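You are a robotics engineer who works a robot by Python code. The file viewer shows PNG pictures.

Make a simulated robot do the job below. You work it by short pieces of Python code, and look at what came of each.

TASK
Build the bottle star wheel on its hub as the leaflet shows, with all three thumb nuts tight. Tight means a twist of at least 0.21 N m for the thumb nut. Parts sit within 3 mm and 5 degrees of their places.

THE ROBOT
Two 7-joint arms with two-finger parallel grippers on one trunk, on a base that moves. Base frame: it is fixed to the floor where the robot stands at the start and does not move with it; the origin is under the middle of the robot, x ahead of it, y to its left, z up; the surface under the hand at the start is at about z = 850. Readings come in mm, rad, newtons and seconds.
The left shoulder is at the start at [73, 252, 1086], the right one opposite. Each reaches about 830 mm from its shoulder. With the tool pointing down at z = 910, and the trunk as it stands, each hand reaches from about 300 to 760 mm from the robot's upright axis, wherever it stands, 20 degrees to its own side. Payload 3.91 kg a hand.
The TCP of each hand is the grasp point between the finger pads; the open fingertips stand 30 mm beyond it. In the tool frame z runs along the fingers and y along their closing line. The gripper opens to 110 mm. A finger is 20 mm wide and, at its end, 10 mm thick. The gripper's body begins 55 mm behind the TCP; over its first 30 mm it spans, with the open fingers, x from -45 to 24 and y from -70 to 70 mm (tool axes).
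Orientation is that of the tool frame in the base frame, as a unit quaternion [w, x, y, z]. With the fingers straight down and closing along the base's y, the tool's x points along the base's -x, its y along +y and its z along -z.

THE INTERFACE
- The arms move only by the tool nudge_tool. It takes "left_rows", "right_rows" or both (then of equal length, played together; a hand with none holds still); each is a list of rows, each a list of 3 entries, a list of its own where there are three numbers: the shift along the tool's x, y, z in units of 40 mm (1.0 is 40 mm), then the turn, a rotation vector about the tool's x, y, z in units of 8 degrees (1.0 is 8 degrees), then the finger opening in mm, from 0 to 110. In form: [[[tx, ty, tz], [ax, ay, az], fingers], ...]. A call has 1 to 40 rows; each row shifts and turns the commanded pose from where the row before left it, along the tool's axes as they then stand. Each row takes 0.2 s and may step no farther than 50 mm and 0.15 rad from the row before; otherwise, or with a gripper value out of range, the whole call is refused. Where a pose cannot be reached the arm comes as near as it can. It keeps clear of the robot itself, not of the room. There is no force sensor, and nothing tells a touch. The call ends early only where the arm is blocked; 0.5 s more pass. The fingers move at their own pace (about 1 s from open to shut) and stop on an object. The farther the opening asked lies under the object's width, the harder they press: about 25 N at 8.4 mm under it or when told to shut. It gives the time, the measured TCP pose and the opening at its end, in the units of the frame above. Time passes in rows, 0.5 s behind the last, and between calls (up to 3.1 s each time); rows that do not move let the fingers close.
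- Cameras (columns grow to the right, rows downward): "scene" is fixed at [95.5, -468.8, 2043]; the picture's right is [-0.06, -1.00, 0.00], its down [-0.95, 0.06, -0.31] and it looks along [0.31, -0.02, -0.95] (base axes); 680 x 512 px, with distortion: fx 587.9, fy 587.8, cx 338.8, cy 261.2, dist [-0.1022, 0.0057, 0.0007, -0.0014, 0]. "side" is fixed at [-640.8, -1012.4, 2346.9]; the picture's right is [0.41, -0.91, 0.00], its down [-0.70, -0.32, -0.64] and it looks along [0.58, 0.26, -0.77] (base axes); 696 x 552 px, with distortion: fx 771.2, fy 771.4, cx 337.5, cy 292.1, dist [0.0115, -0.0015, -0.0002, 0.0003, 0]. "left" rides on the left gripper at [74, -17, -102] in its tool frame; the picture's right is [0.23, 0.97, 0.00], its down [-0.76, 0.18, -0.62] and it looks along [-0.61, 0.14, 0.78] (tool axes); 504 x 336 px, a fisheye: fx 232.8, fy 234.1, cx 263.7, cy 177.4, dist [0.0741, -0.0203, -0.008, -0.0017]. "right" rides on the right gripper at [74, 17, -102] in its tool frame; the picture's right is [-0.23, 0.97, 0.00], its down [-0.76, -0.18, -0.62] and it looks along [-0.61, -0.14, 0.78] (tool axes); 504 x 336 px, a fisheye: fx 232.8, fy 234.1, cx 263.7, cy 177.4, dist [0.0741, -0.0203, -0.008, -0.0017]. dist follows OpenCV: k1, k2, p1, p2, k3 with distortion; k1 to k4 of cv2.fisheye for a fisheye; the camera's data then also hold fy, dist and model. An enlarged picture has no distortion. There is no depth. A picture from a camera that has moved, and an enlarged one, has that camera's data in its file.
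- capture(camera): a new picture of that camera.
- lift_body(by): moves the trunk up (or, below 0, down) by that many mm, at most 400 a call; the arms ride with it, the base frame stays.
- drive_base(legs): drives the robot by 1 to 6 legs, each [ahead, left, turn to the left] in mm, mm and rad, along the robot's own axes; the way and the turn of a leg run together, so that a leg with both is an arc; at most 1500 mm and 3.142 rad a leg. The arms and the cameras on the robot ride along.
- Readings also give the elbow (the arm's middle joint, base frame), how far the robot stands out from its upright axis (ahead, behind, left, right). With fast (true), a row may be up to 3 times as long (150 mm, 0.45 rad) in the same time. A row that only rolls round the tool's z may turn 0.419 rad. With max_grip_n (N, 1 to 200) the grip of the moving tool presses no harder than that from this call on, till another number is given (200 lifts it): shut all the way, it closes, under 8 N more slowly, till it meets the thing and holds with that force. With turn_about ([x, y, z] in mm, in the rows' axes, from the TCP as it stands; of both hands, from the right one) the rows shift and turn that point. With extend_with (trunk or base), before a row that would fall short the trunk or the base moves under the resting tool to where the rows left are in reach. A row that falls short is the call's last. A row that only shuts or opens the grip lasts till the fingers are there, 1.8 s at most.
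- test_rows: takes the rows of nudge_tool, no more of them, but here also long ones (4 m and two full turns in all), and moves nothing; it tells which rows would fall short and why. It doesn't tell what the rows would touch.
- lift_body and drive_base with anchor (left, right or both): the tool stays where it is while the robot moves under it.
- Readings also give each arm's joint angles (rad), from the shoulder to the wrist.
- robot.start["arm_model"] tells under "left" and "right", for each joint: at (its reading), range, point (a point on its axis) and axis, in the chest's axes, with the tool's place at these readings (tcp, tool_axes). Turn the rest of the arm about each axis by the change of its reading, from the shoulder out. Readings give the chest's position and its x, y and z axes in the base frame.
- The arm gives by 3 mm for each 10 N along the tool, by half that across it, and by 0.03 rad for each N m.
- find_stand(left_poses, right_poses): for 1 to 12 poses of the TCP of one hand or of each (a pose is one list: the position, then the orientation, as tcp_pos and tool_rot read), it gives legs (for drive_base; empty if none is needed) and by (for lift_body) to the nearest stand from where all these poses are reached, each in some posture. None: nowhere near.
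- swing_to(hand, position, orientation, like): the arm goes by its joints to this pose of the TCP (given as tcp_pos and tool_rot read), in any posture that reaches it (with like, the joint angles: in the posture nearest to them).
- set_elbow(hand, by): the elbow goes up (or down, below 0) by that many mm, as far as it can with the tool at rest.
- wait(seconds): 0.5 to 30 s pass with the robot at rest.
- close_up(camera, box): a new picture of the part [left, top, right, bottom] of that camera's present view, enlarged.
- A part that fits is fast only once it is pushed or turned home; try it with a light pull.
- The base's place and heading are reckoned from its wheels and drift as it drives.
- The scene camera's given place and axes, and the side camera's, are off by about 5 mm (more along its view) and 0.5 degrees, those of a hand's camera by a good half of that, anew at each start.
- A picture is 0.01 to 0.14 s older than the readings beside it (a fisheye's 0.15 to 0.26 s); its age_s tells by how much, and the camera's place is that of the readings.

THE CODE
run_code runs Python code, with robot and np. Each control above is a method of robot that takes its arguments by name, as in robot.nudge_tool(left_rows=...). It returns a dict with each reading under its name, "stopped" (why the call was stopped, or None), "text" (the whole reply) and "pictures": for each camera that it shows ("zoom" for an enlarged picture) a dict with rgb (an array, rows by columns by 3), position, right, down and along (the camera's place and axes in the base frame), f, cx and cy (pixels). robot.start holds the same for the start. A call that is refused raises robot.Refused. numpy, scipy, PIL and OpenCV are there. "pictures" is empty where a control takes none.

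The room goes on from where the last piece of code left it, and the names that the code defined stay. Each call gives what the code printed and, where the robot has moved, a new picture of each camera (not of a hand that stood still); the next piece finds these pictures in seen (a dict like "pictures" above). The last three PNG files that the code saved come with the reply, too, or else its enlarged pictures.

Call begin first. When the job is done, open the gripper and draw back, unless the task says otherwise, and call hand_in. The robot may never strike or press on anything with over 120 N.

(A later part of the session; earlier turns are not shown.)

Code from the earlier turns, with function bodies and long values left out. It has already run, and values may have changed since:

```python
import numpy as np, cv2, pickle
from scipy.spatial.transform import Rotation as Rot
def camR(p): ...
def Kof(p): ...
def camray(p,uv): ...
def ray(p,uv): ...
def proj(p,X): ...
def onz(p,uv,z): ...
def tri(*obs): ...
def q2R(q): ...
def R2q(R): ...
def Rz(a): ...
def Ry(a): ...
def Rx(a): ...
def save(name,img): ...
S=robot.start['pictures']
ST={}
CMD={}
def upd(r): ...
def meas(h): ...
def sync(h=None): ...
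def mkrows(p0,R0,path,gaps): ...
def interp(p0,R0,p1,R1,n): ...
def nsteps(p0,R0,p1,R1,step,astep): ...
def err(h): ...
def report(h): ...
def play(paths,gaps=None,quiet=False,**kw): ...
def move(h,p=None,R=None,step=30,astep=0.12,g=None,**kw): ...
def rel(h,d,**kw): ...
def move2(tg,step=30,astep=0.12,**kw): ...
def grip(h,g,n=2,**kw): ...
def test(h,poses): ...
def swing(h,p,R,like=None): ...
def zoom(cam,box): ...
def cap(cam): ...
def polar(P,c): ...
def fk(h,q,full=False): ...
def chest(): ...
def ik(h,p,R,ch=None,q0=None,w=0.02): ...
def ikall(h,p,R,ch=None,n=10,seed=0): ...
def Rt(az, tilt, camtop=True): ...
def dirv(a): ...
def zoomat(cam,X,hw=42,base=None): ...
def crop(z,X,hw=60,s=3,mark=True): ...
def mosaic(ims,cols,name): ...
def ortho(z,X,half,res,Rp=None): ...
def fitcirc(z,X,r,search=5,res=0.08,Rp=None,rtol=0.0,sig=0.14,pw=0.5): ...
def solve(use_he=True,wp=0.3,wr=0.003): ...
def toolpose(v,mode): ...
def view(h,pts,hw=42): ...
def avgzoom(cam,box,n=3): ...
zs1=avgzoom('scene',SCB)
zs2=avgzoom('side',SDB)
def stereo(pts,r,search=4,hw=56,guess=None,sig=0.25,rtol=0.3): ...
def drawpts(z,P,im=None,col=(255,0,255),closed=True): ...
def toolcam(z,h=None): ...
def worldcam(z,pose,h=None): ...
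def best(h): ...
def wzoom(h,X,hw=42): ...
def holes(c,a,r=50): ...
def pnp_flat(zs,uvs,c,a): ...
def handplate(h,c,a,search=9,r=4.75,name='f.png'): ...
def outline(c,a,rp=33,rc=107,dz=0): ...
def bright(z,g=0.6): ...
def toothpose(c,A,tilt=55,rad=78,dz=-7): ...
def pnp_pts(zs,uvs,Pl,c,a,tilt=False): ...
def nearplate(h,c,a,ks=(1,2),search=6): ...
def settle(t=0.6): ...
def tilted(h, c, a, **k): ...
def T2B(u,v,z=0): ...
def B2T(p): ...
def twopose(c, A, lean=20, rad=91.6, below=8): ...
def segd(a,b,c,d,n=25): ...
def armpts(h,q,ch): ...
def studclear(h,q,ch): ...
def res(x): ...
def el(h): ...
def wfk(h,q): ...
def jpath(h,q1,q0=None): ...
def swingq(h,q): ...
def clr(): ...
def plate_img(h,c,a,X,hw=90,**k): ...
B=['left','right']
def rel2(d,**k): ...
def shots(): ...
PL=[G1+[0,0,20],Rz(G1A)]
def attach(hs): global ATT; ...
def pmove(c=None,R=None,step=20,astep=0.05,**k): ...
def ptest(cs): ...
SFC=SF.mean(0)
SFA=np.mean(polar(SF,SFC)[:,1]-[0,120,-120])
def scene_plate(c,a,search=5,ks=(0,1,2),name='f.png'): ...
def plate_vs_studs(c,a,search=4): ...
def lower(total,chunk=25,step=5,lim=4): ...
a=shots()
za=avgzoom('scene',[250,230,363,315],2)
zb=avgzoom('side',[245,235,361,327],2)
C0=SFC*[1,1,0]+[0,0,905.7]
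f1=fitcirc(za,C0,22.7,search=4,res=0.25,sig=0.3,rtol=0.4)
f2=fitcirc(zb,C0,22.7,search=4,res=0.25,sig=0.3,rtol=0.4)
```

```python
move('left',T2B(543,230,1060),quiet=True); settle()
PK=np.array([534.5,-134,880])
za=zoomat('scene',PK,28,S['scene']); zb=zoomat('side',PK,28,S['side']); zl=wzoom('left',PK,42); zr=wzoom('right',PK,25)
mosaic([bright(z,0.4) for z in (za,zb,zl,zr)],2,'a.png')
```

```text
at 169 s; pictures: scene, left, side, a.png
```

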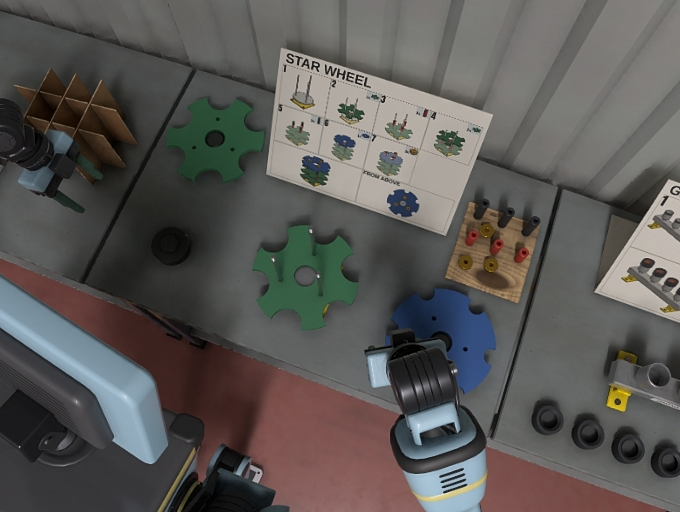

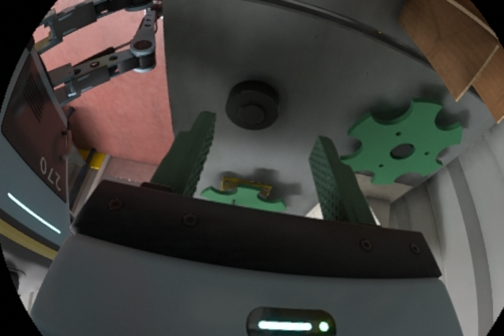

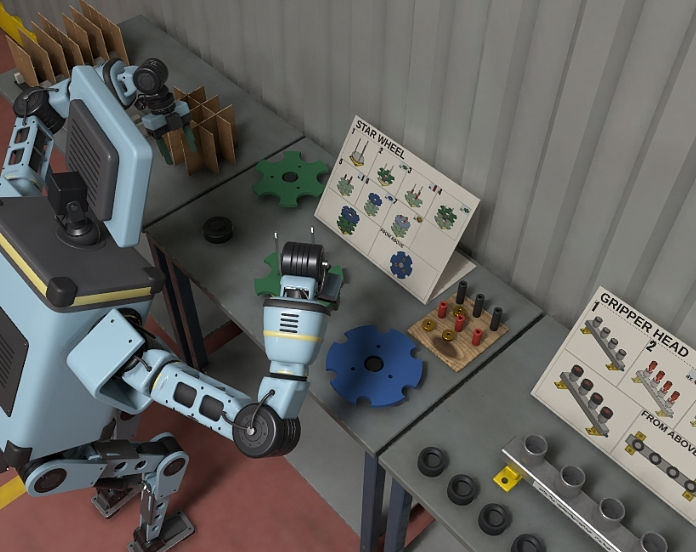

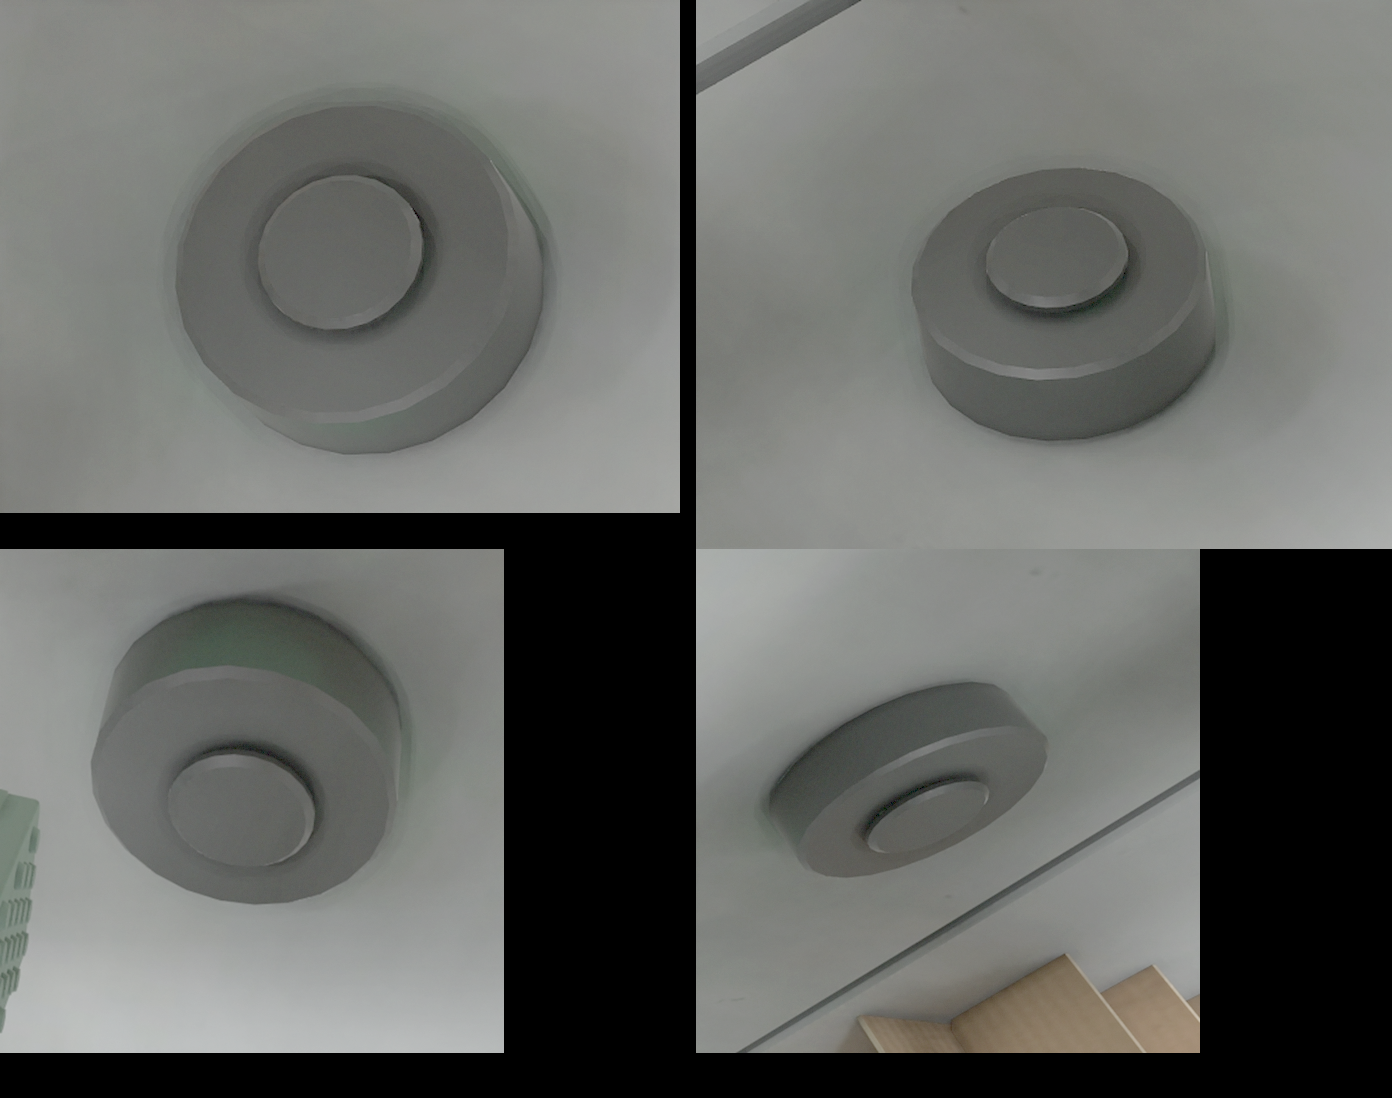

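```python
ims=[]
for r_,z_,srch in [(18.2,889,4),(38.7,884,3)]:
    C0=np.array([533.9,-136.5,z_])
    f1=fitcirc(za,C0,r_,search=srch,res=0.15,sig=0.2,rtol=0.6); f2=fitcirc(zb,C0,r_,search=srch,res=0.15,sig=0.2,rtol=0.6)
    print(tri((za,f1['uv']),(zb,f2['uv'])),f1['r'],f2['r']); ims+=[f1['vis'],f2['vis']]
PARTS={}
for n,P,r_ in [('blk',[[567,-799.2,936],[544.5,-849,936],[523,-899.6,936]],4.9),('red',[[508.5,-773,911.5],[485,-823,911.5],[463.3,-873,911.5]],4.9),('nut',[[459,-756.6,882],[450.2,-809.7,882],[527.4,-811.2,882]],4.5)]:
    print(n); Q,i2=stereo(np.array(P),r_,search=2,rtol=0.8); ims+=i2; PARTS[n]=Q
mosaic(ims,8,'f.png')
```

```text
(array([ 534.24, -137.19,  887.65]), array([0.68, 0.68])) 18.448786812375257 18.264827654344415
(array([ 533.55, -137.18,  882.84]), array([1.1, 1.1])) 39.07846208933502 39.29999999008185
blk
   [ 567.47 -799.53  934.47] [0.52 0.52] 4.56 4.48
   [ 545.22 -849.6   934.67] [0.51 0.51] 4.56 4.48
   [ 522.92 -899.66  934.91] [0.5 0.5] 4.55 4.5
red
   [ 508.24 -773.33  909.48] [0.67 0.67] 4.6 4.53
   [ 486.05 -823.42  909.58] [0.64 0.64] 4.58 4.54
   [ 463.72 -873.47  909.92] [0.63 0.63] 4.58 4.53
nut
   [ 459.16 -756.46  881.71] [0.73 0.73] 4.46 4.4
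   [ 449.57 -809.4   882.34] [0.67 0.67] 4.48 4.46
   [ 526.97 -810.68  882.25] [0.54 0.54] 4.49 4.4
at 169 s; pictures: f.png
```

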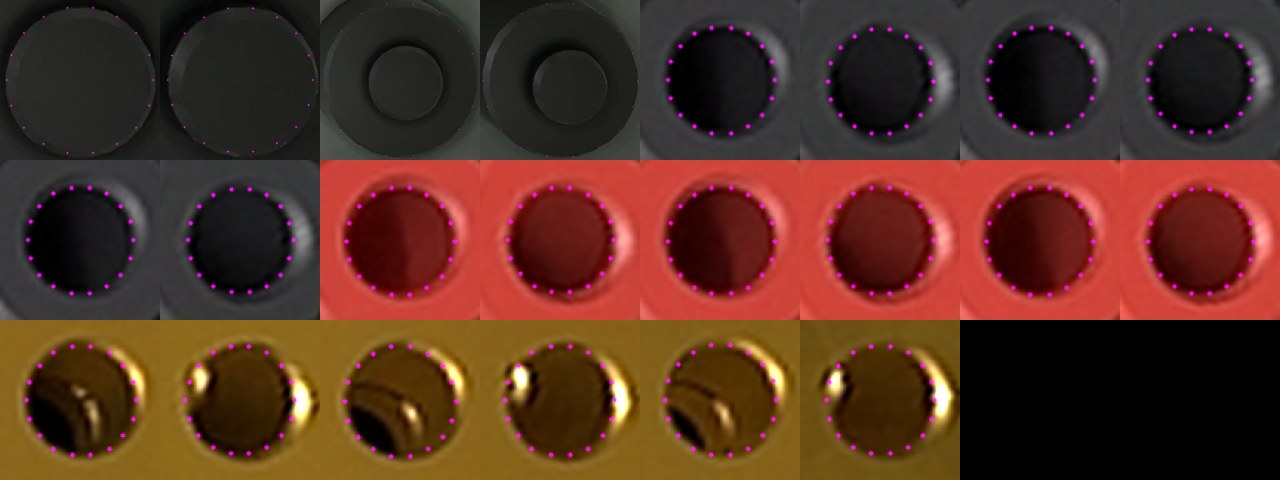

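```python
def RT(az,tilt,camtop=True): return Rt(az-23.8,tilt,camtop)
cp,cR=chest(); rob=np.r_[ST['robot x, y, heading'][:2],0]
for u0,v0 in [(100,-270)]:
    ch=(cp-rob+T2B(u0,v0),cR)
    for name,p,R in [('red1',T2B(762,-502,905),RT(0,50)),('red3',T2B(762,-612,905),RT(0,50)),('blk3',T2B(826,-612,930),RT(0,50)),('S2up',T2B(532,-244,1110),RT(10,50)),('S1dn',T2B(532,-158,945),RT(10,50)),('S0up',T2B(626,-216,1110),RT(105,50)),('S0dn',T2B(626,-216,945),RT(105,50)),('nut',T2B(810,-529,895),RT(0,0)),('nutS1',T2B(547,-158,1070),RT(0,0))]:
        o=ikall('right',p,R,ch,n=6); print(name)
        for q,mg,e_ in o[:3]: print('     ',q,round(mg,2),B2T(e_).round(),studclear('right',q,ch))
```

```text
red1
      [ 1.38  0.58 -0.71  1.78  0.41 -1.36 -2.42] 0.58 [ 400. -688.  909.] 265
      [ 1.94  0.8  -1.52  1.78 -2.5   1.1   1.19] 0.37 [ 420. -740. 1044.] 265
      [ 1.53  0.69 -0.96  1.78 -2.63  1.28  0.89] 0.23 [ 407. -716.  953.] 265
red3
      [ 1.79  1.01 -1.32  1.74 -2.39  0.95  0.92] 0.47 [ 363. -789. 1030.] 372
      [ 1.31  0.8  -0.6   1.74  0.61 -1.2  -2.56] 0.44 [ 358. -749.  928.] 372
      [-0.65  2.23  0.86  1.74 -2.36  0.65  1.36] 0.34 [ 383. -772. 1150.] 372
blk3
      [ 1.94  0.86 -1.41  1.45 -2.25  0.89  0.78] 0.61 [ 407. -755. 1050.] 389
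      [ 1.74  0.81 -1.09  1.45  0.8  -1.01 -2.49] 0.51 [ 406. -746. 1008.] 389
      [ 1.65  0.77 -0.93  1.45 -2.39  1.06  0.59] 0.47 [ 406. -738.  988.] 389
S2up
      [ 2.59  0.23 -1.48  2.13 -1.93  1.64  1.73] 0.37 [ 462. -569. 1242.] 240
S1dn
      [ 2.29 -0.09 -1.75  1.97  0.84 -1.62 -1.2 ] 0.31 [ 495. -464. 1140.] 132
      [ 2.34 -0.1  -1.78  1.97 -2.27  1.58  1.98] 0.3 [ 491. -461. 1156.] 134
      [ 1.01 -0.4  -0.97  1.98  2.65  1.91  0.57] 0.0 [ 322. -370.  830.] 160
S0up
      [ 2.19  0.29 -1.23  1.33 -0.98  1.29 -0.75] 0.69 [ 495. -591. 1122.] 237
      [ 2.13  0.26 -1.13  1.33  2.07 -1.35  2.43] 0.58 [ 498. -584. 1105.] 235
S0dn
      [ 1.9   0.34 -1.32  1.44 -1.14  1.11 -0.88] 0.74 [ 488. -607. 1027.] 160
      [ 1.82  0.32 -1.2   1.44  1.89 -1.19  2.29] 0.71 [ 485. -600. 1005.] 159
nut
      [ 2.11  0.2  -1.6   0.39 -1.54  1.56  0.19] 0.36 [ 502. -559. 1086.] 308
      [ 2.08  0.2  -1.45  0.4   1.46 -1.59 -2.95] 0.06 [ 502. -559. 1081.] 308
nutS1
      [ 2.54 -0.12 -1.56  1.27 -1.15  1.65  1.4 ] 0.28 [ 468. -454. 1222.] 197
      [ 2.49 -0.12 -1.5   1.27  1.93 -1.7  -1.72] 0.28 [ 473. -454. 1209.] 192
at 169 s; pictures: none, as the robot has not moved
```

```python
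move('left',T2B(500,260,1150),quiet=True)
move('right',T2B(470,-300,1160),quiet=True)
r=upd(robot.drive_base(legs=[[75,-253,0]])); sync(); print(B2T(np.r_[ST['robot x, y, heading'][:2],0]),ST['robot x, y, heading'],r['stopped'])
swing('right',T2B(640,-520,1140),RT(0,50),like=[2.3,0.7,-1.4,1.9,-2.0,1.3,1.1]); print(el('right'))
```

```text
[ 105.48 -264.42    0.  ] [-10.2, -284.5, -0.426] None
right p [ 376.5 -735.2 1139.9] err [ 0.77 -1.15 -0.1 ] aerr [-0.04  0.23 -0.04] gap 64.3 J [ 2.41  0.98 -1.35  2.12 -1.96  1.5   1.1 ] stop None
[ 367. -783. 1156.]
at 181 s; pictures: scene, right, left, side
```

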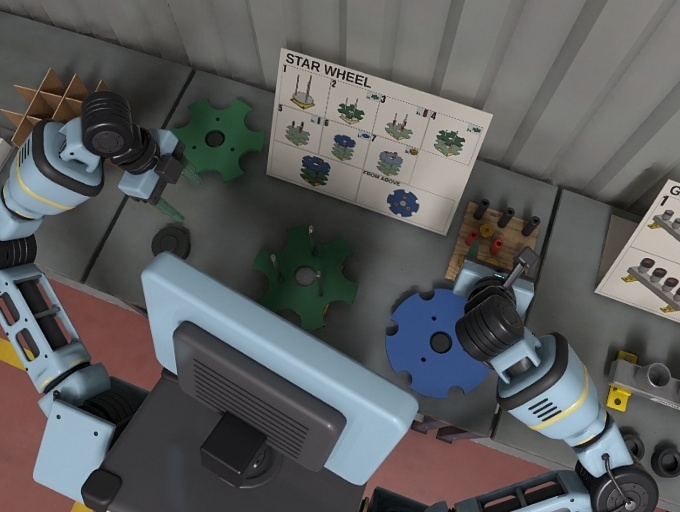

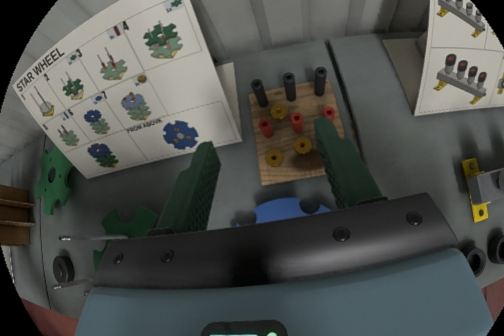

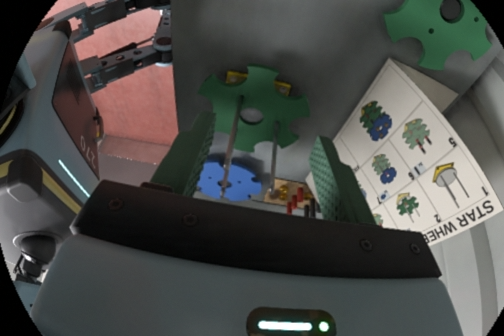

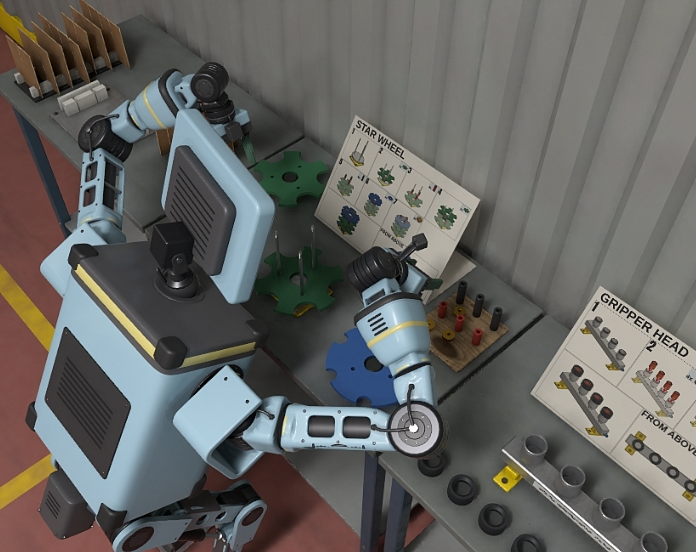

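```python
move('right',T2B(755,-550,1010),RT(0,50),g=100); settle()
ALLP=np.vstack([PARTS['red'],PARTS['blk'],PARTS['nut']]); BC=ALLP.mean(0)
def reg_board(idx,off,yaw=0,search=8):
    P=(ALLP[idx]-BC)@Rz(yaw).T+BC+off
    zs=[wzoom('right',X) for X in P]; fs=[fitcirc(z,X,4.55,search=search,res=0.12,rtol=0.3) for z,X in zip(zs,P)]
    mosaic([f['vis'] for f in fs],9,'f.png')
    print(np.array([f['C']-X for f,X in zip(fs,P)])[:,:2].T)
    x,e=pnp_pts(zs,[f['uv'] for f in fs],ALLP[idx]-BC,BC+off,yaw); return x[:3]-BC,x[3],e
o=reg_board(list(range(9)),np.array([0,5,-6.])); print(o)
```

```text
right p [ 468.  -808.6 1008.5] err [-0.84 -0.7  -1.5 ] aerr [0.04 0.32 0.1 ] gap 100.1 J [ 2.11  0.93 -1.47  1.81 -2.24  1.14  1.  ] stop None
[[-0.05 -0.08 -0.02 -0.15 -0.38 -0.34  7.16  0.28  0.15]
 [ 0.71  0.82  1.    0.66  0.67  0.88 -8.02  0.99  1.05]]
(array([  2.58,   4.71, -12.01]), np.float64(-0.23562083567618147), np.float64(6.514752284816211))
at 183 s; pictures: scene, right, side, f.png
```

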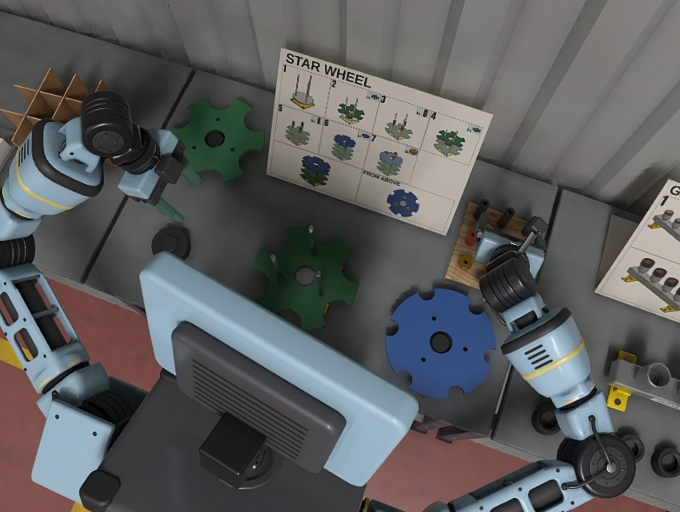

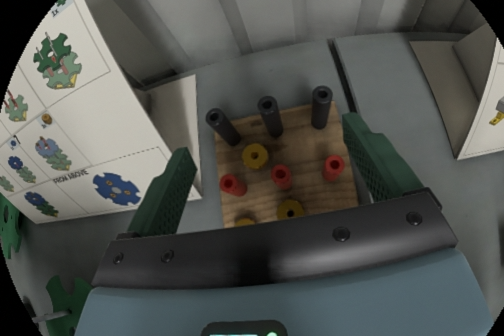

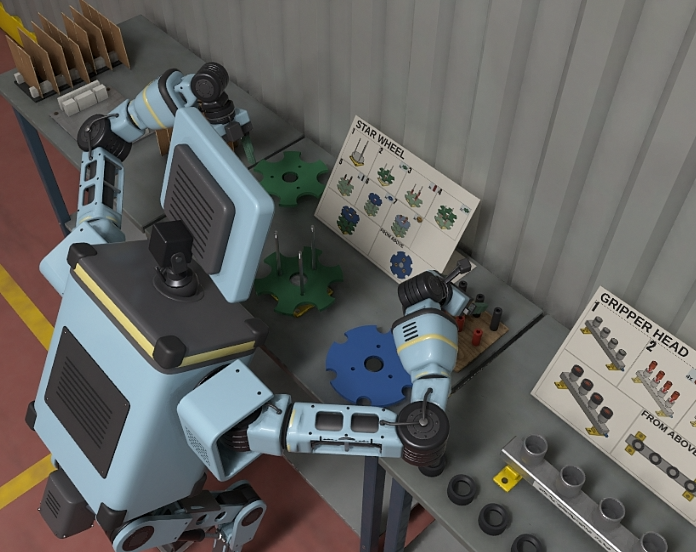

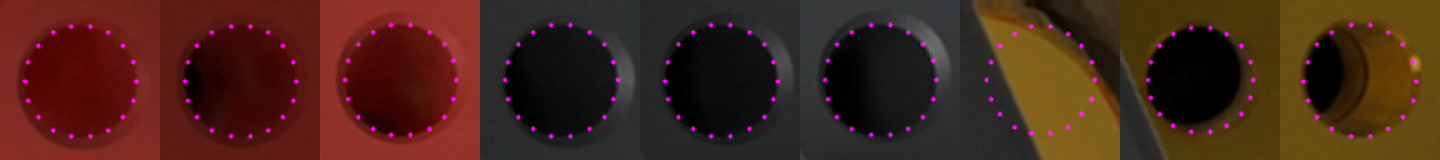

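```python
BO,BY,e=reg_board([0,1,2,3,4,5,7,8],np.array([0,5.8,-6.]),search=2); print(BO,BY,e)
def bpos(i): return Rz(BY)@(ALLP[i]-BC)+BC+BO
def cyl(z,top,r,L,im=None):
    im=drawpts(z,[top+r*dirv(t) for t in range(0,360,15)],im if im is not None else bright(z))
    return drawpts(z,[top+r*dirv(t)-[0,0,L] for t in range(0,360,15)],im,(255,255,0))
ims=[]
for i,r_,L in [(2,10,45),(5,10,70),(8,15,16)]:
    z=wzoom('right',bpos(i)-[0,0,L/2],42 if i!=8 else 30); ims.append(cyl(z,bpos(i)+[0,0,.5],r_,L))
    z=zoomat('side',ALLP[i]-[0,0,L/2],25,S['side']); ims.append(cyl(z,ALLP[i]+[0,0,.5],r_,L))
mosaic(ims[0::2]+ims[1::2],3,'a.png')
```

```text
[[ 0.02 -0.08 -0.14 -0.07 -0.25 -0.4   0.32  0.2 ]
 [-0.07  0.03  0.18 -0.13 -0.09  0.07  0.17  0.25]]
[ 0.09  5.85 -6.34] -0.17204809826120096 0.2803487798798008
at 183 s; pictures: f.png
```

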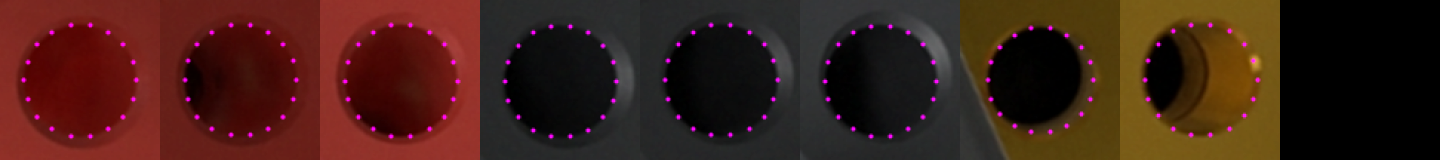

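View /workdir/runs/start0/a.png

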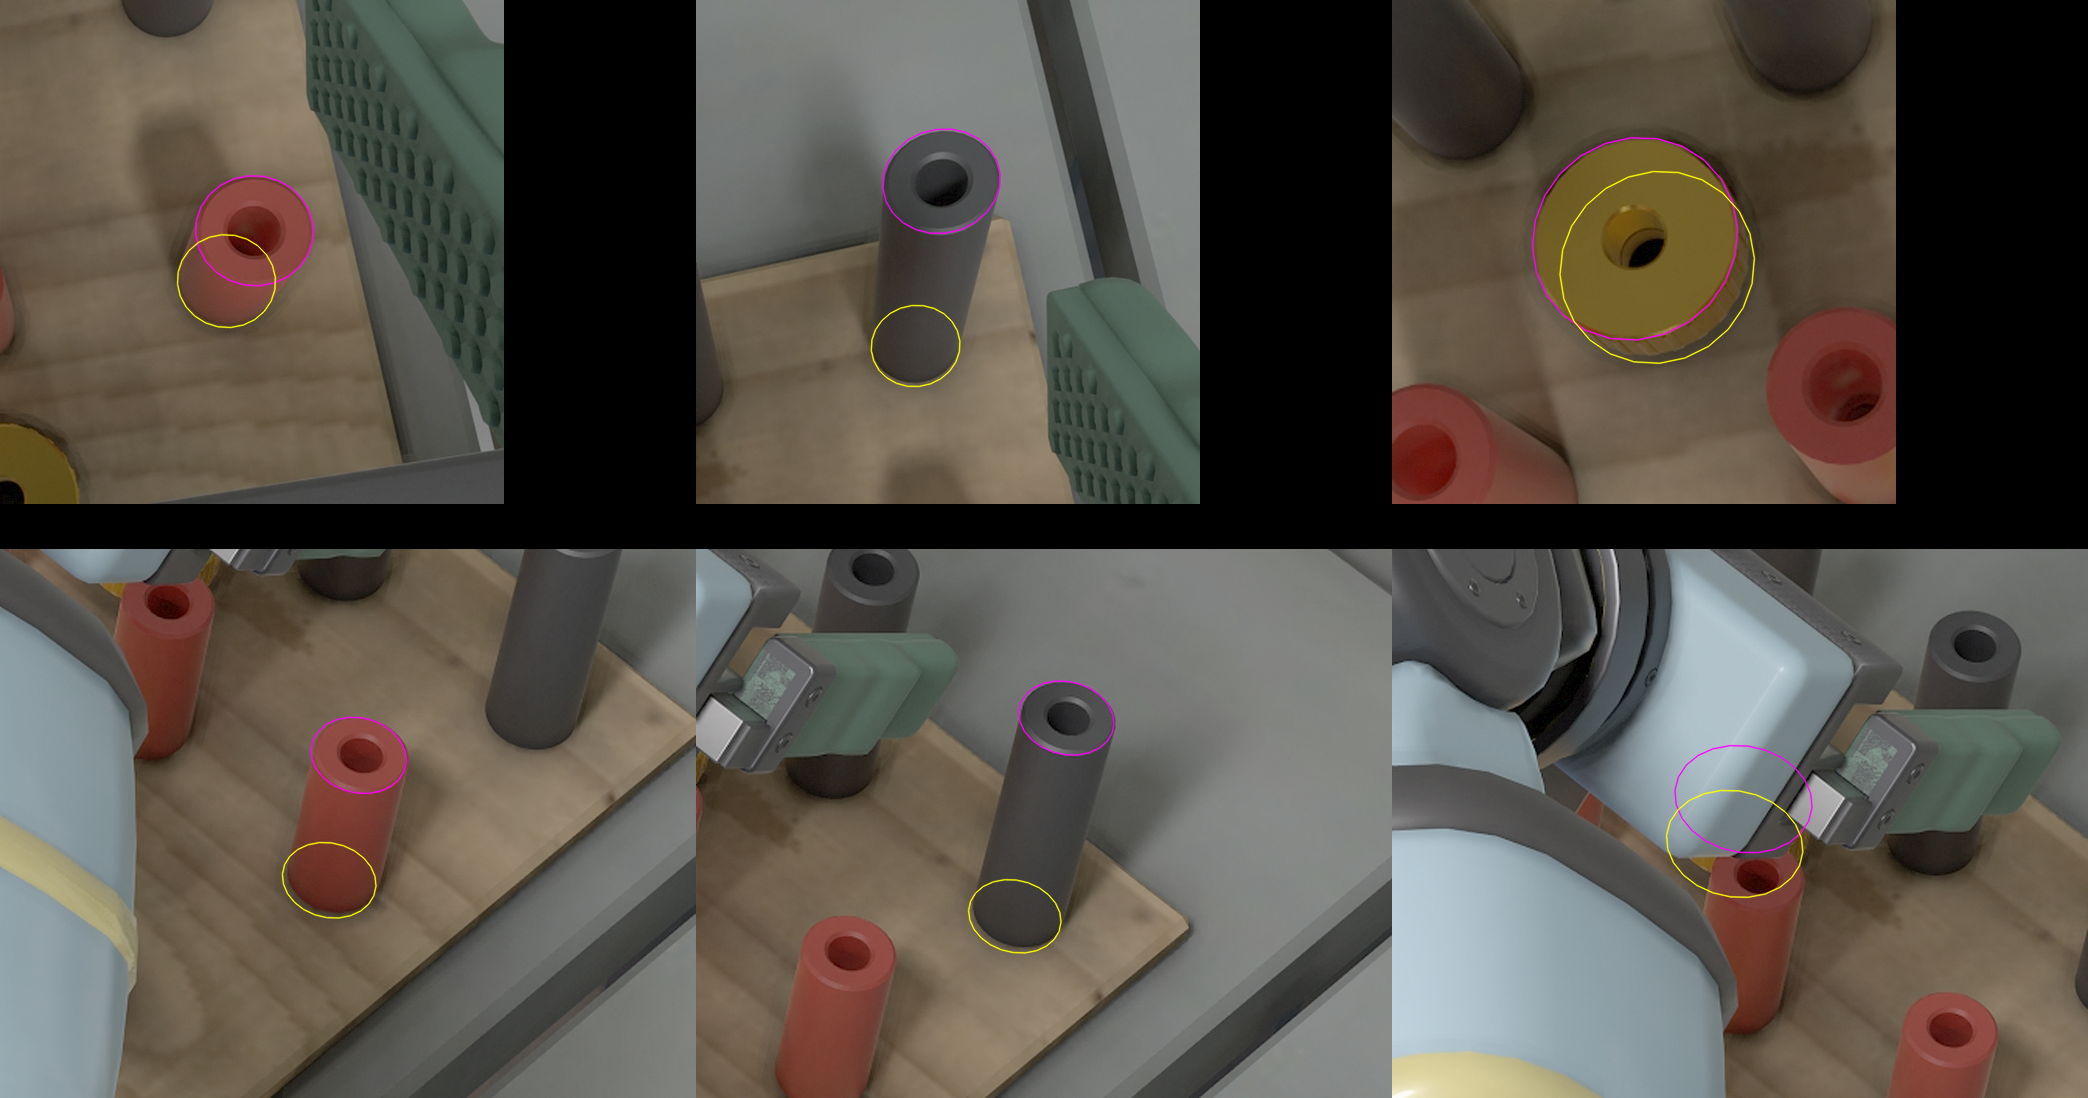

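```python
ROBS=RT(-80,60,False); POBS=T2B(533,30,1090)
test('left',[(POBS+[0,0,40],ROBS),(POBS,ROBS)])
move('left',POBS+[0,0,40],ROBS,g=110,quiet=True); move('left',POBS,ROBS); print(el('left'))
def sp_pose(top,R,depth=16,tz=17): return np.array(top)-[0,0,depth]-R[:,2]*tz
RP=RT(0,50)
def approach_spacer(i,others):
    global BO,BY
    move('right',sp_pose(bpos(i),RP)+[0,0,70],RP,g=42,quiet=True)
    move('right',sp_pose(bpos(i),RP)+[0,0,12],RP,step=15,quiet=True); settle()
    BO,BY,e=reg_board(others,BO,BY,search=3); print(BO,BY,e)
    move('right',sp_pose(bpos(i),RP),RP,step=6); settle()
    BO,BY,e=reg_board(others,BO,BY,search=3); d=sp_pose(bpos(i),RP)-best('right')[0]; print(BO,BY,e,'d',d); return d
d=approach_spacer(0,[0,1,3,4])
```

```text
every row is in reach
left p [ 502.  -185.  1090.2] err [2.22 2.64 0.2 ] aerr [ 0.08  0.02 -0.29] gap 110.1 J [ 2.07  1.48 -1.22  1.97  2.5  -1.18 -0.93] stop None
[ 235.  315. 1095.]
[[ 0.12  0.32 -0.42 -0.37]
 [ 0.19  0.66  0.41  0.97]]
[ 0.59  6.06 -7.36] -0.21432965451944844 0.047680967059363866
right p [ 497.3 -764.2  896.9] err [ 0.21 -2.17 -0.14] aerr [0.04 0.32 0.1 ] gap 42.1 J [ 1.92  0.79 -1.52  1.77 -2.51  1.09  1.2 ] stop None
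[[-0.59 -0.59  0.1  -0.25]
 [ 0.37  0.18  0.23 -0.1 ]]
[-0.17  6.48 -6.72] -0.2058197725786623 0.06413322047410475 d [-0.87  1.35  0.56]
at 190 s; pictures: scene, right, left, side, f.png
```

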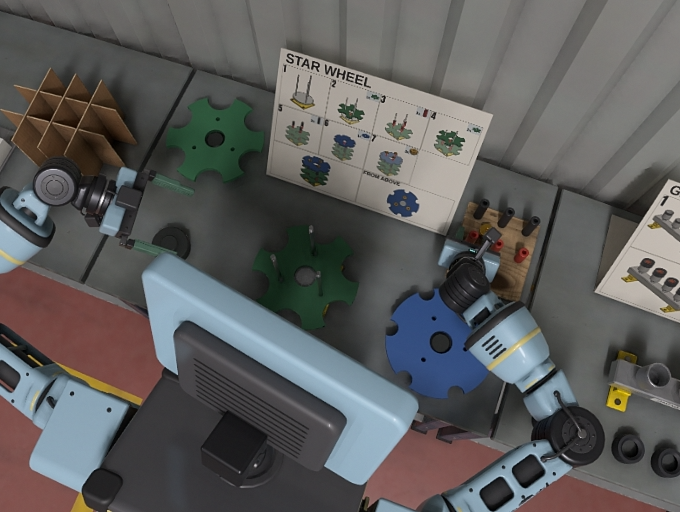

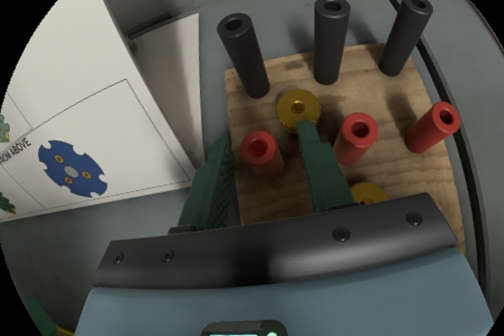

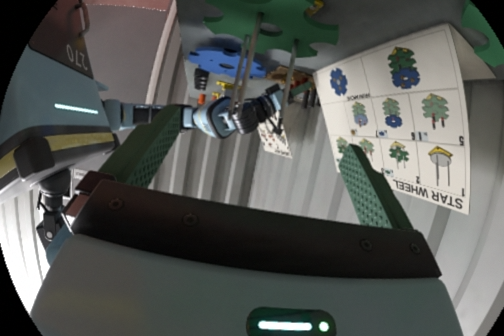

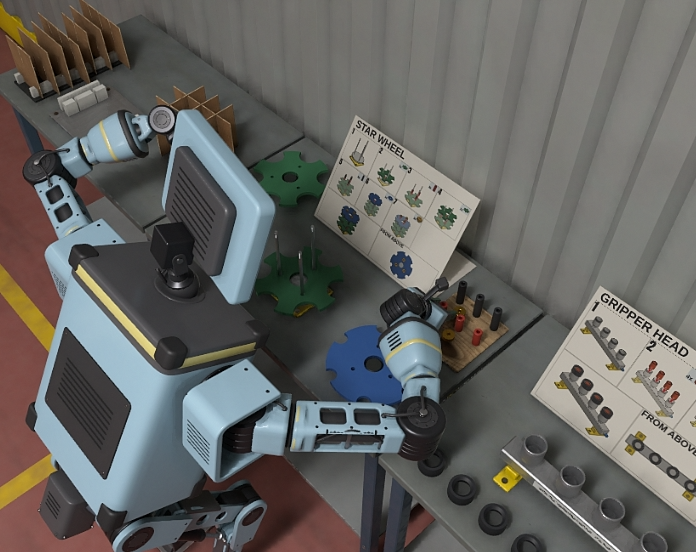

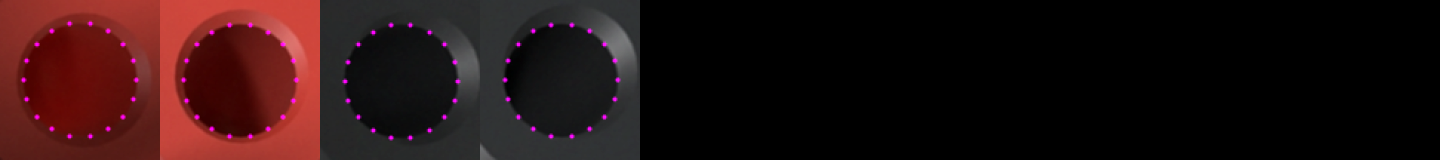

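```python
def inhand(top_t,ax_t,r=4.55,search=3,hw=42):
    # re-measure the bore centre in the tool frame, keeping its height along the axis
    z=toolcam(zoomat('right',top_t,hw,toolcam(dict(S['right'],cam='right'))))
    e1=np.cross([0,1,0],ax_t); e1/=np.linalg.norm(e1); Rp=np.array([e1,np.cross(ax_t,e1),ax_t]).T
    f=fitcirc(z,top_t,r,search=search,res=0.1,rtol=0.4,Rp=Rp); return f['C'],f,z,Rp
def take_spacer(i,others,d):
    global BO,BY,TOP,AX
    rel('right',d,quiet=True); grip('right',28,quiet=True); settle()
    BO,BY,e=reg_board(others,BO,BY,search=3); p,R=best('right')
    TOP=R.T@(bpos(i)-p); AX=R.T@[0,0,1.]; print('before',TOP,e)
    grip('right',0,n=3,quiet=True); settle()
    T1,f1,z,Rp=inhand(TOP,AX); print('closed',T1,f1['r'],ST['right_finger_gap'])
    rel('right',[0,0,24],step=4); rel('right',[0,0,70],step=20,quiet=True); settle()
    T2,f2,z,Rp=inhand(T1,AX); print('lifted',T2,f2['r'],ST['right_finger_gap']); TOP=T2
    return z,Rp
def draw_inhand(z,Rp,L,r=10):
    im=drawpts(z,[TOP+0.7*AX+r*(Rp@dirv(t)) for t in range(0,360,15)],bright(z))
    return drawpts(z,[TOP-(L-0.7)*AX+r*(Rp@dirv(t)) for t in range(0,360,15)],im,(255,255,0))
z,Rp=take_spacer(0,[0,1,3,4],d); save('a.png',draw_inhand(z,Rp,45))
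```

```text
[[-0.28 -0.04  0.03  0.05]
 [-0.92 -0.96 -0.65 -0.69]]
before [12.73  1.1   6.82] 0.06385488621664592
closed [12.71  0.23  6.79] 4.548554512402933 18.9
right p [ 496.1 -760.5  922.3] err [-0.12  0.18  0.7 ] aerr [ 0.05  0.16 -0.27] gap 18.9 J [ 1.97  0.79 -1.52  1.8  -2.46  1.13  1.19] stop None
lifted [12.7   0.21  6.79] 4.542594476715442 18.9
at 197 s; pictures: scene, right, side, f.png, a.png
```

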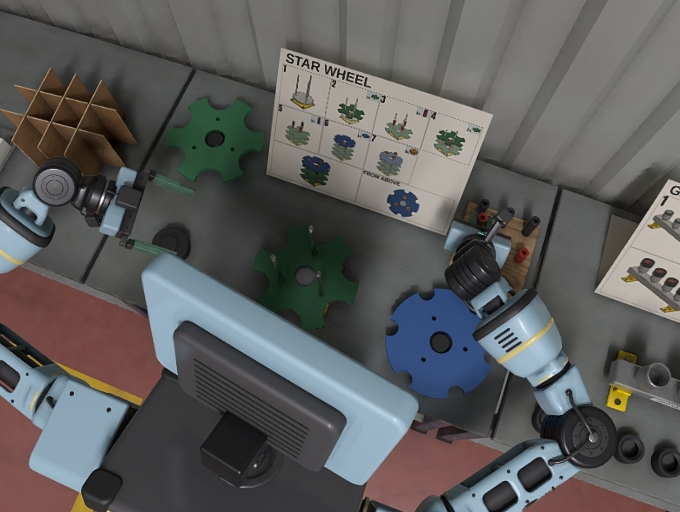

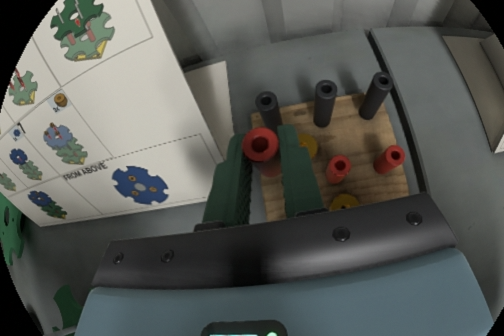

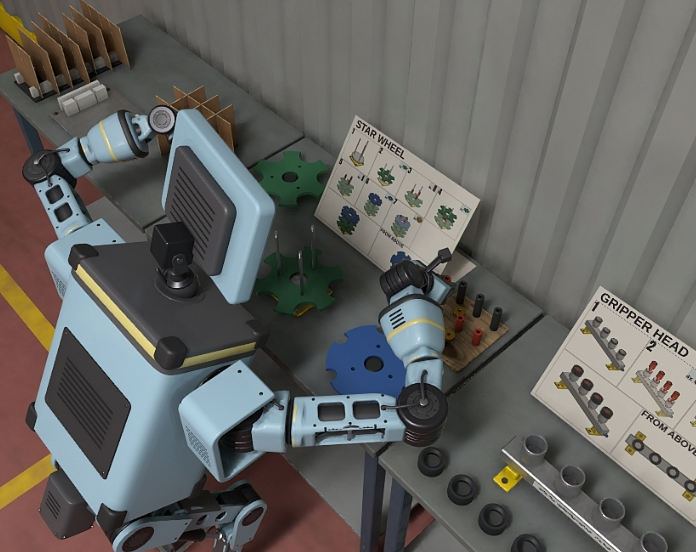

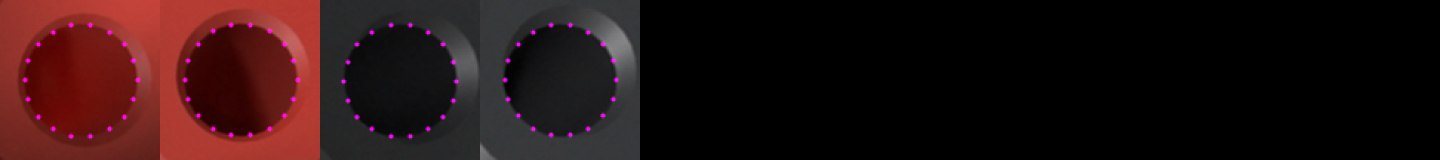

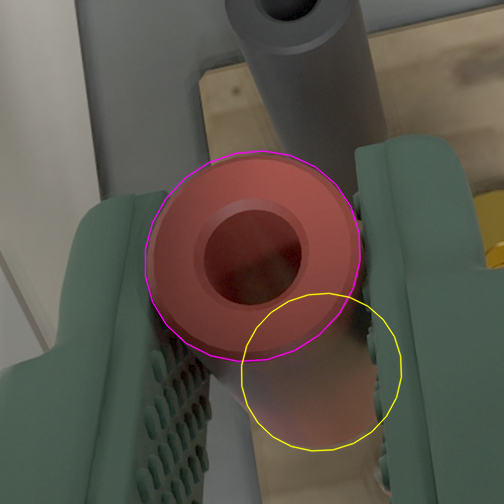

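```python
HC=SFC+[0,6.2,-6.5]; HA=SFA-0.15
def reg_hub(ks,search=4,h='right',name='f.png'):
    P=holes(HC,HA)[list(ks)]; zs=[wzoom(h,X) for X in P]; fs=[fitcirc(z,X,3.0,search=search,rtol=0.2) for z,X in zip(zs,P)]
    if name: mosaic([f['vis'] for f in fs],3,name)
    x,e=pnp_pts(zs,[f['uv'] for f in fs],[50*dirv(120*k) for k in ks],HC,HA); return x[:3],x[3],e
def bot_pose(X,R,L):
    # pose that puts the held part's bottom centre at X with its axis upright
    return np.array(X)-R@(TOP-L*AX),R
def upright(R):
    a=R@AX; v=np.cross(a,[0,0,1.]); return Rot.from_rotvec(v).as_matrix()@R
L=44.3; K=1; RI=RT(10,50)
p,R=bot_pose(holes(HC,HA)[K]+[0,0,45],RI,L)
move('right',CMD['right'][0]*[1,1,0]+[0,0,p[2]],quiet=True)
move('right',p,R); settle(); clr()
HC,HA,e=reg_hub((0,2),search=6); print(HC,HA,e)
```

```text
right p [ 421.1 -363.  1134.6] err [-1.19 -0.49 -0.89] aerr [ 0.04  0.07 -0.13] gap 18.9 J [ 2.5  -0.03 -1.36  1.87 -2.    1.77  1.65] stop None
stud clearance (axis) {'left': 380, 'right': 234} [ 235.  314. 1099.] [ 477. -481. 1225.]
[ 440.86 -414.69 1053.57] -23.92711707488815 1.6342482922482304e-13
at 202 s; pictures: scene, right, side, f.png
```

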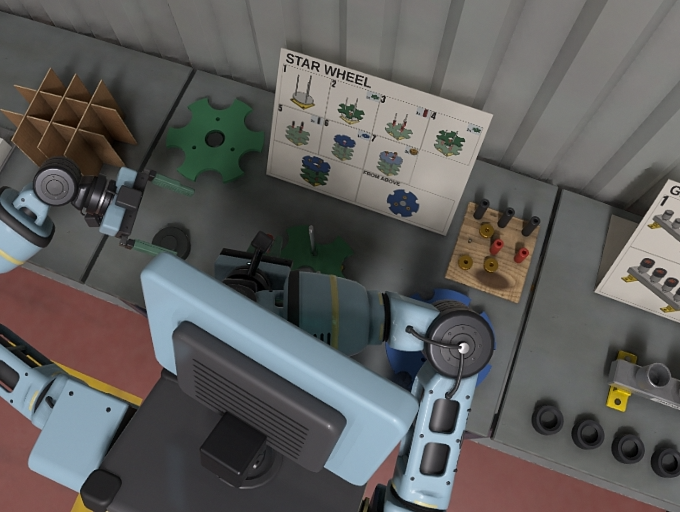

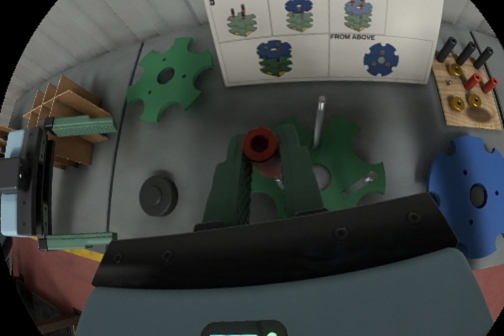

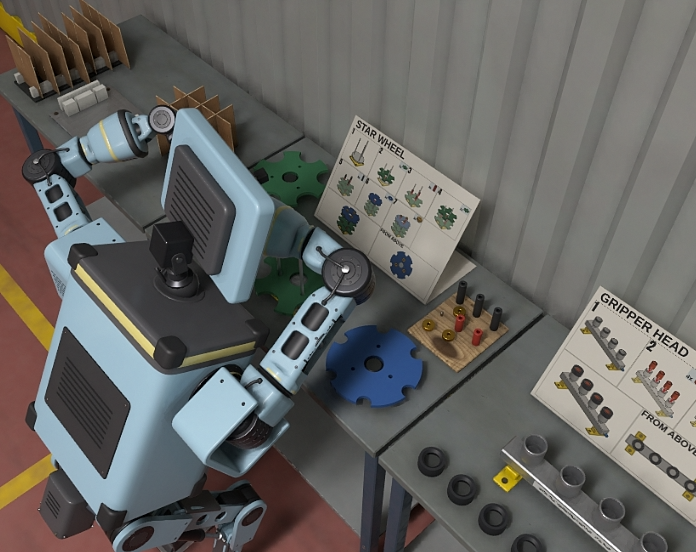

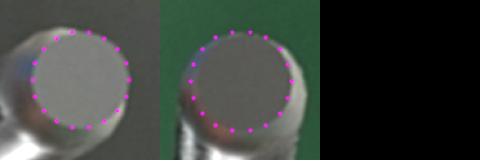

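```python
def offset_now(K,L,search=3):
    global HC,HA
    HC,HA,e=reg_hub([k for k in range(3) if k!=K],search=search)
    p,R=best('right'); d=p+R@(TOP-L*AX)-holes(HC,HA)[K]
    print('hub',HC,round(HA,2),'bottom - stud',d,'table',B2T(d)); return d
def sideview(K,hw=21,dz=5):
    z=wzoom('left',holes(HC,HA)[K]+[0,0,dz],hw); return bright(z)[::-1,::-1]
move('right',*bot_pose(holes(HC,HA)[K]+[0,0,5],RI,L),step=10); settle()
d=offset_now(K,L); a=sideview(K)
rel('right',-d+[0,0,3],quiet=True); settle()
d=offset_now(K,L); mosaic([a,sideview(K)],2,'a.png')
```

```text
right p [ 423.1 -362.1 1097.5] err [ 0.51 -0.52  0.  ] aerr [ 0.03 -0.04  0.13] gap 18.9 J [ 2.46 -0.03 -1.43  1.92 -2.05  1.74  1.72] stop None
hub [ 441.69 -414.4  1053.18] -23.98 bottom - stud [-0.65 -0.43  5.44] table [-0.42 -0.66  5.44]
hub [ 441.88 -414.26 1053.82] -24.01 bottom - stud [-0.74 -0.36  2.53] table [-0.53 -0.63  2.53]
at 205 s; pictures: scene, right, side, f.png, a.png
```

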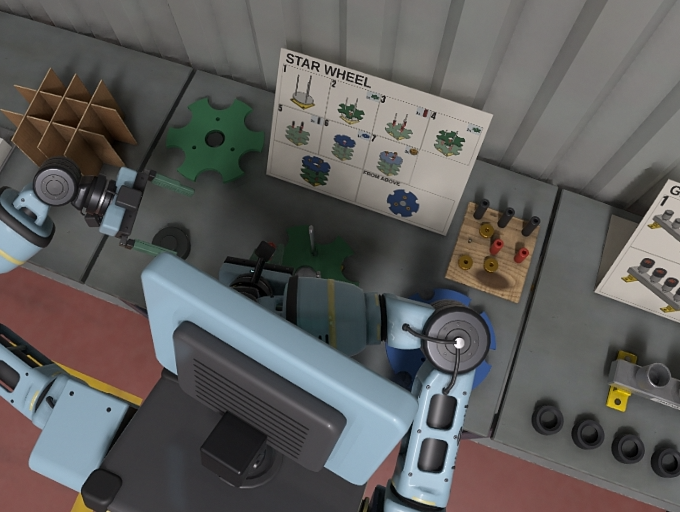

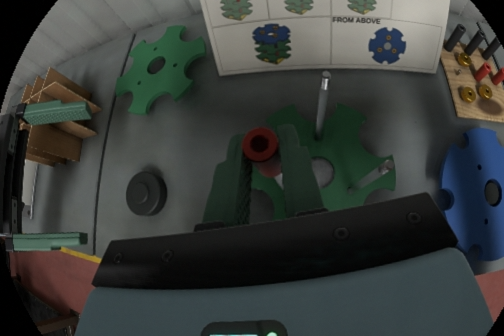

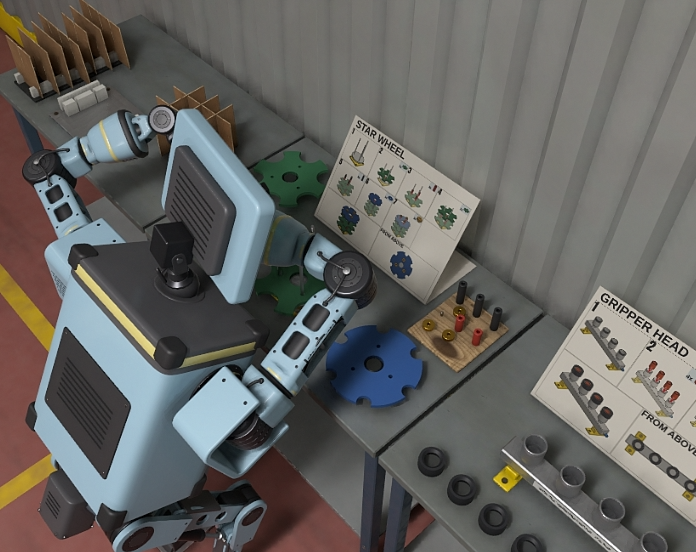

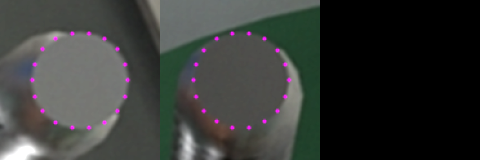

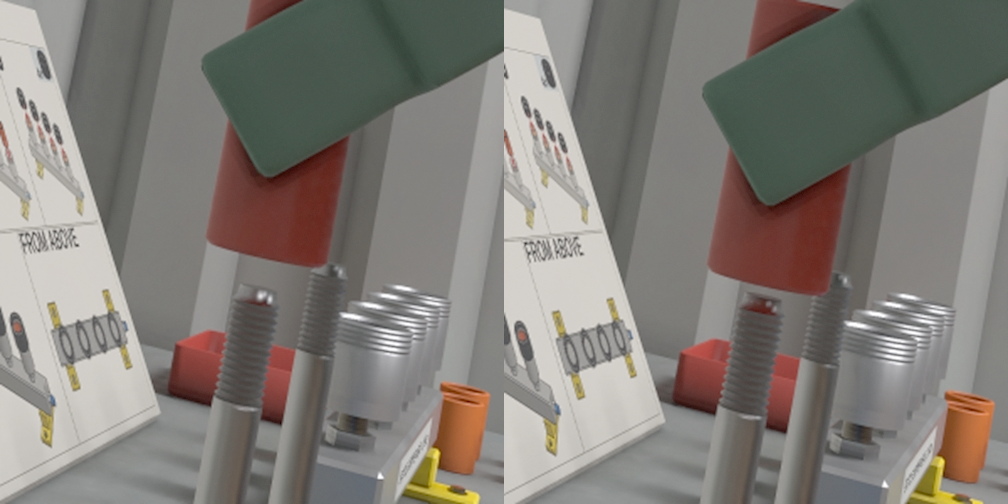

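```python
def down(h,total,chunk=30,step=6,lim=4,lat=(0,0,0)):
    done=0
    while done<total-1e-6:
        dz=min(chunk,total-done); rel(h,np.array([0,0,-dz])+np.array(lat)*dz/total,step=step,quiet=True); done+=dz
        e=err(h)[0]; print(round(CMD[h][0][2],1),e,end=' | ')
        if e[2]>lim: print('resistance'); return False
    print(); return True
rel('right',[-d[0]*.6,-d[1]*.6,-9],step=1.5); settle()
d=offset_now(K,L); T2,f2,z,Rp=inhand(TOP,AX); print(T2-TOP)
save('a.png',sideview(K))
```

```text
right p [ 421.6 -360.3 1085.7] err [-2.08  0.63 -0.36] aerr [ 0.09 -0.04  0.28] gap 18.9 J [ 2.44 -0.04 -1.45  1.93 -2.07  1.73  1.73] stop None
hub [ 440.9  -414.18 1053.47] -24.03 bottom - stud [-0.04  0.43 -6.54] table [-0.21  0.37 -6.54]
[ 0.01 -0.03  0.01]
at 208 s; pictures: scene, right, side, f.png, a.png
```

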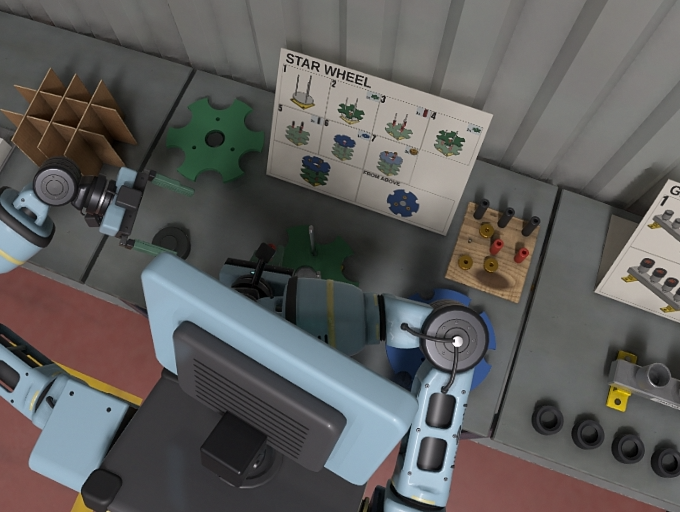

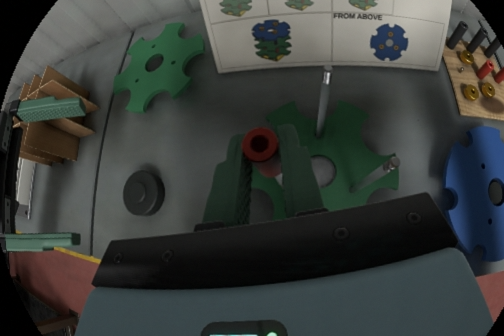

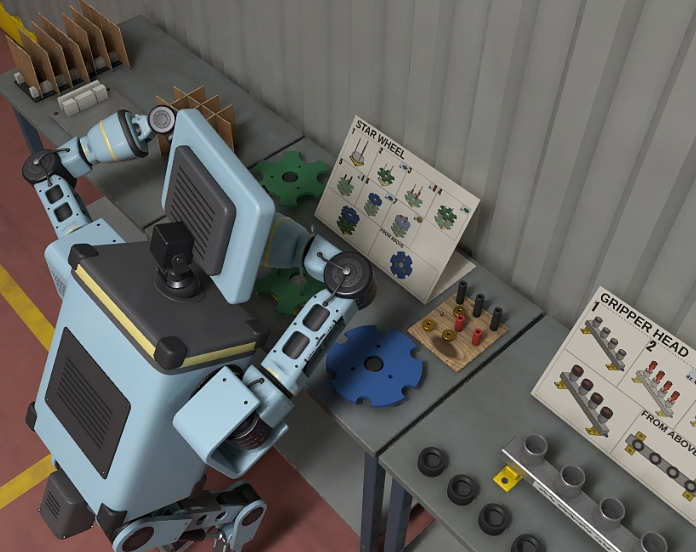

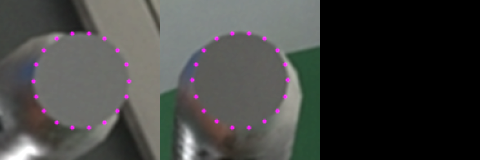

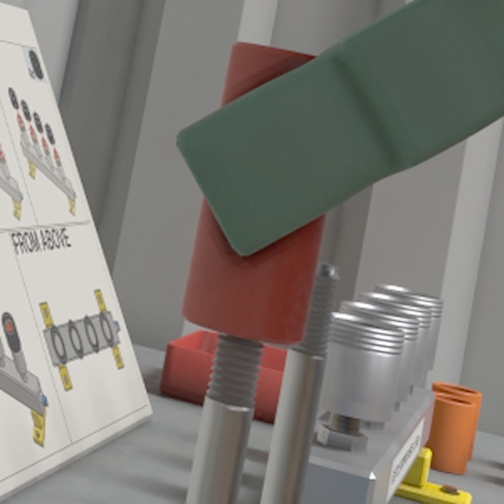

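```python
down('right',120); settle(); clr()
z=wzoom('left',holes(HC,HA)[K]+[0,0,-50],70); save('a.png',bright(z)[::-1,::-1])
```

```text
1056.1 [-0.68 -0.87 -1.56] | 1026.1 [-0.98 -1.17  0.24] | 996.1 [-0.88 -0.47 -0.16] | 966.1 [-0.18 -0.67 -1.66] | 
stud clearance (axis) {'left': 380, 'right': 135} [ 236.  311. 1095.] [ 500. -470. 1141.]
at 214 s; pictures: scene, right, side, a.png
```

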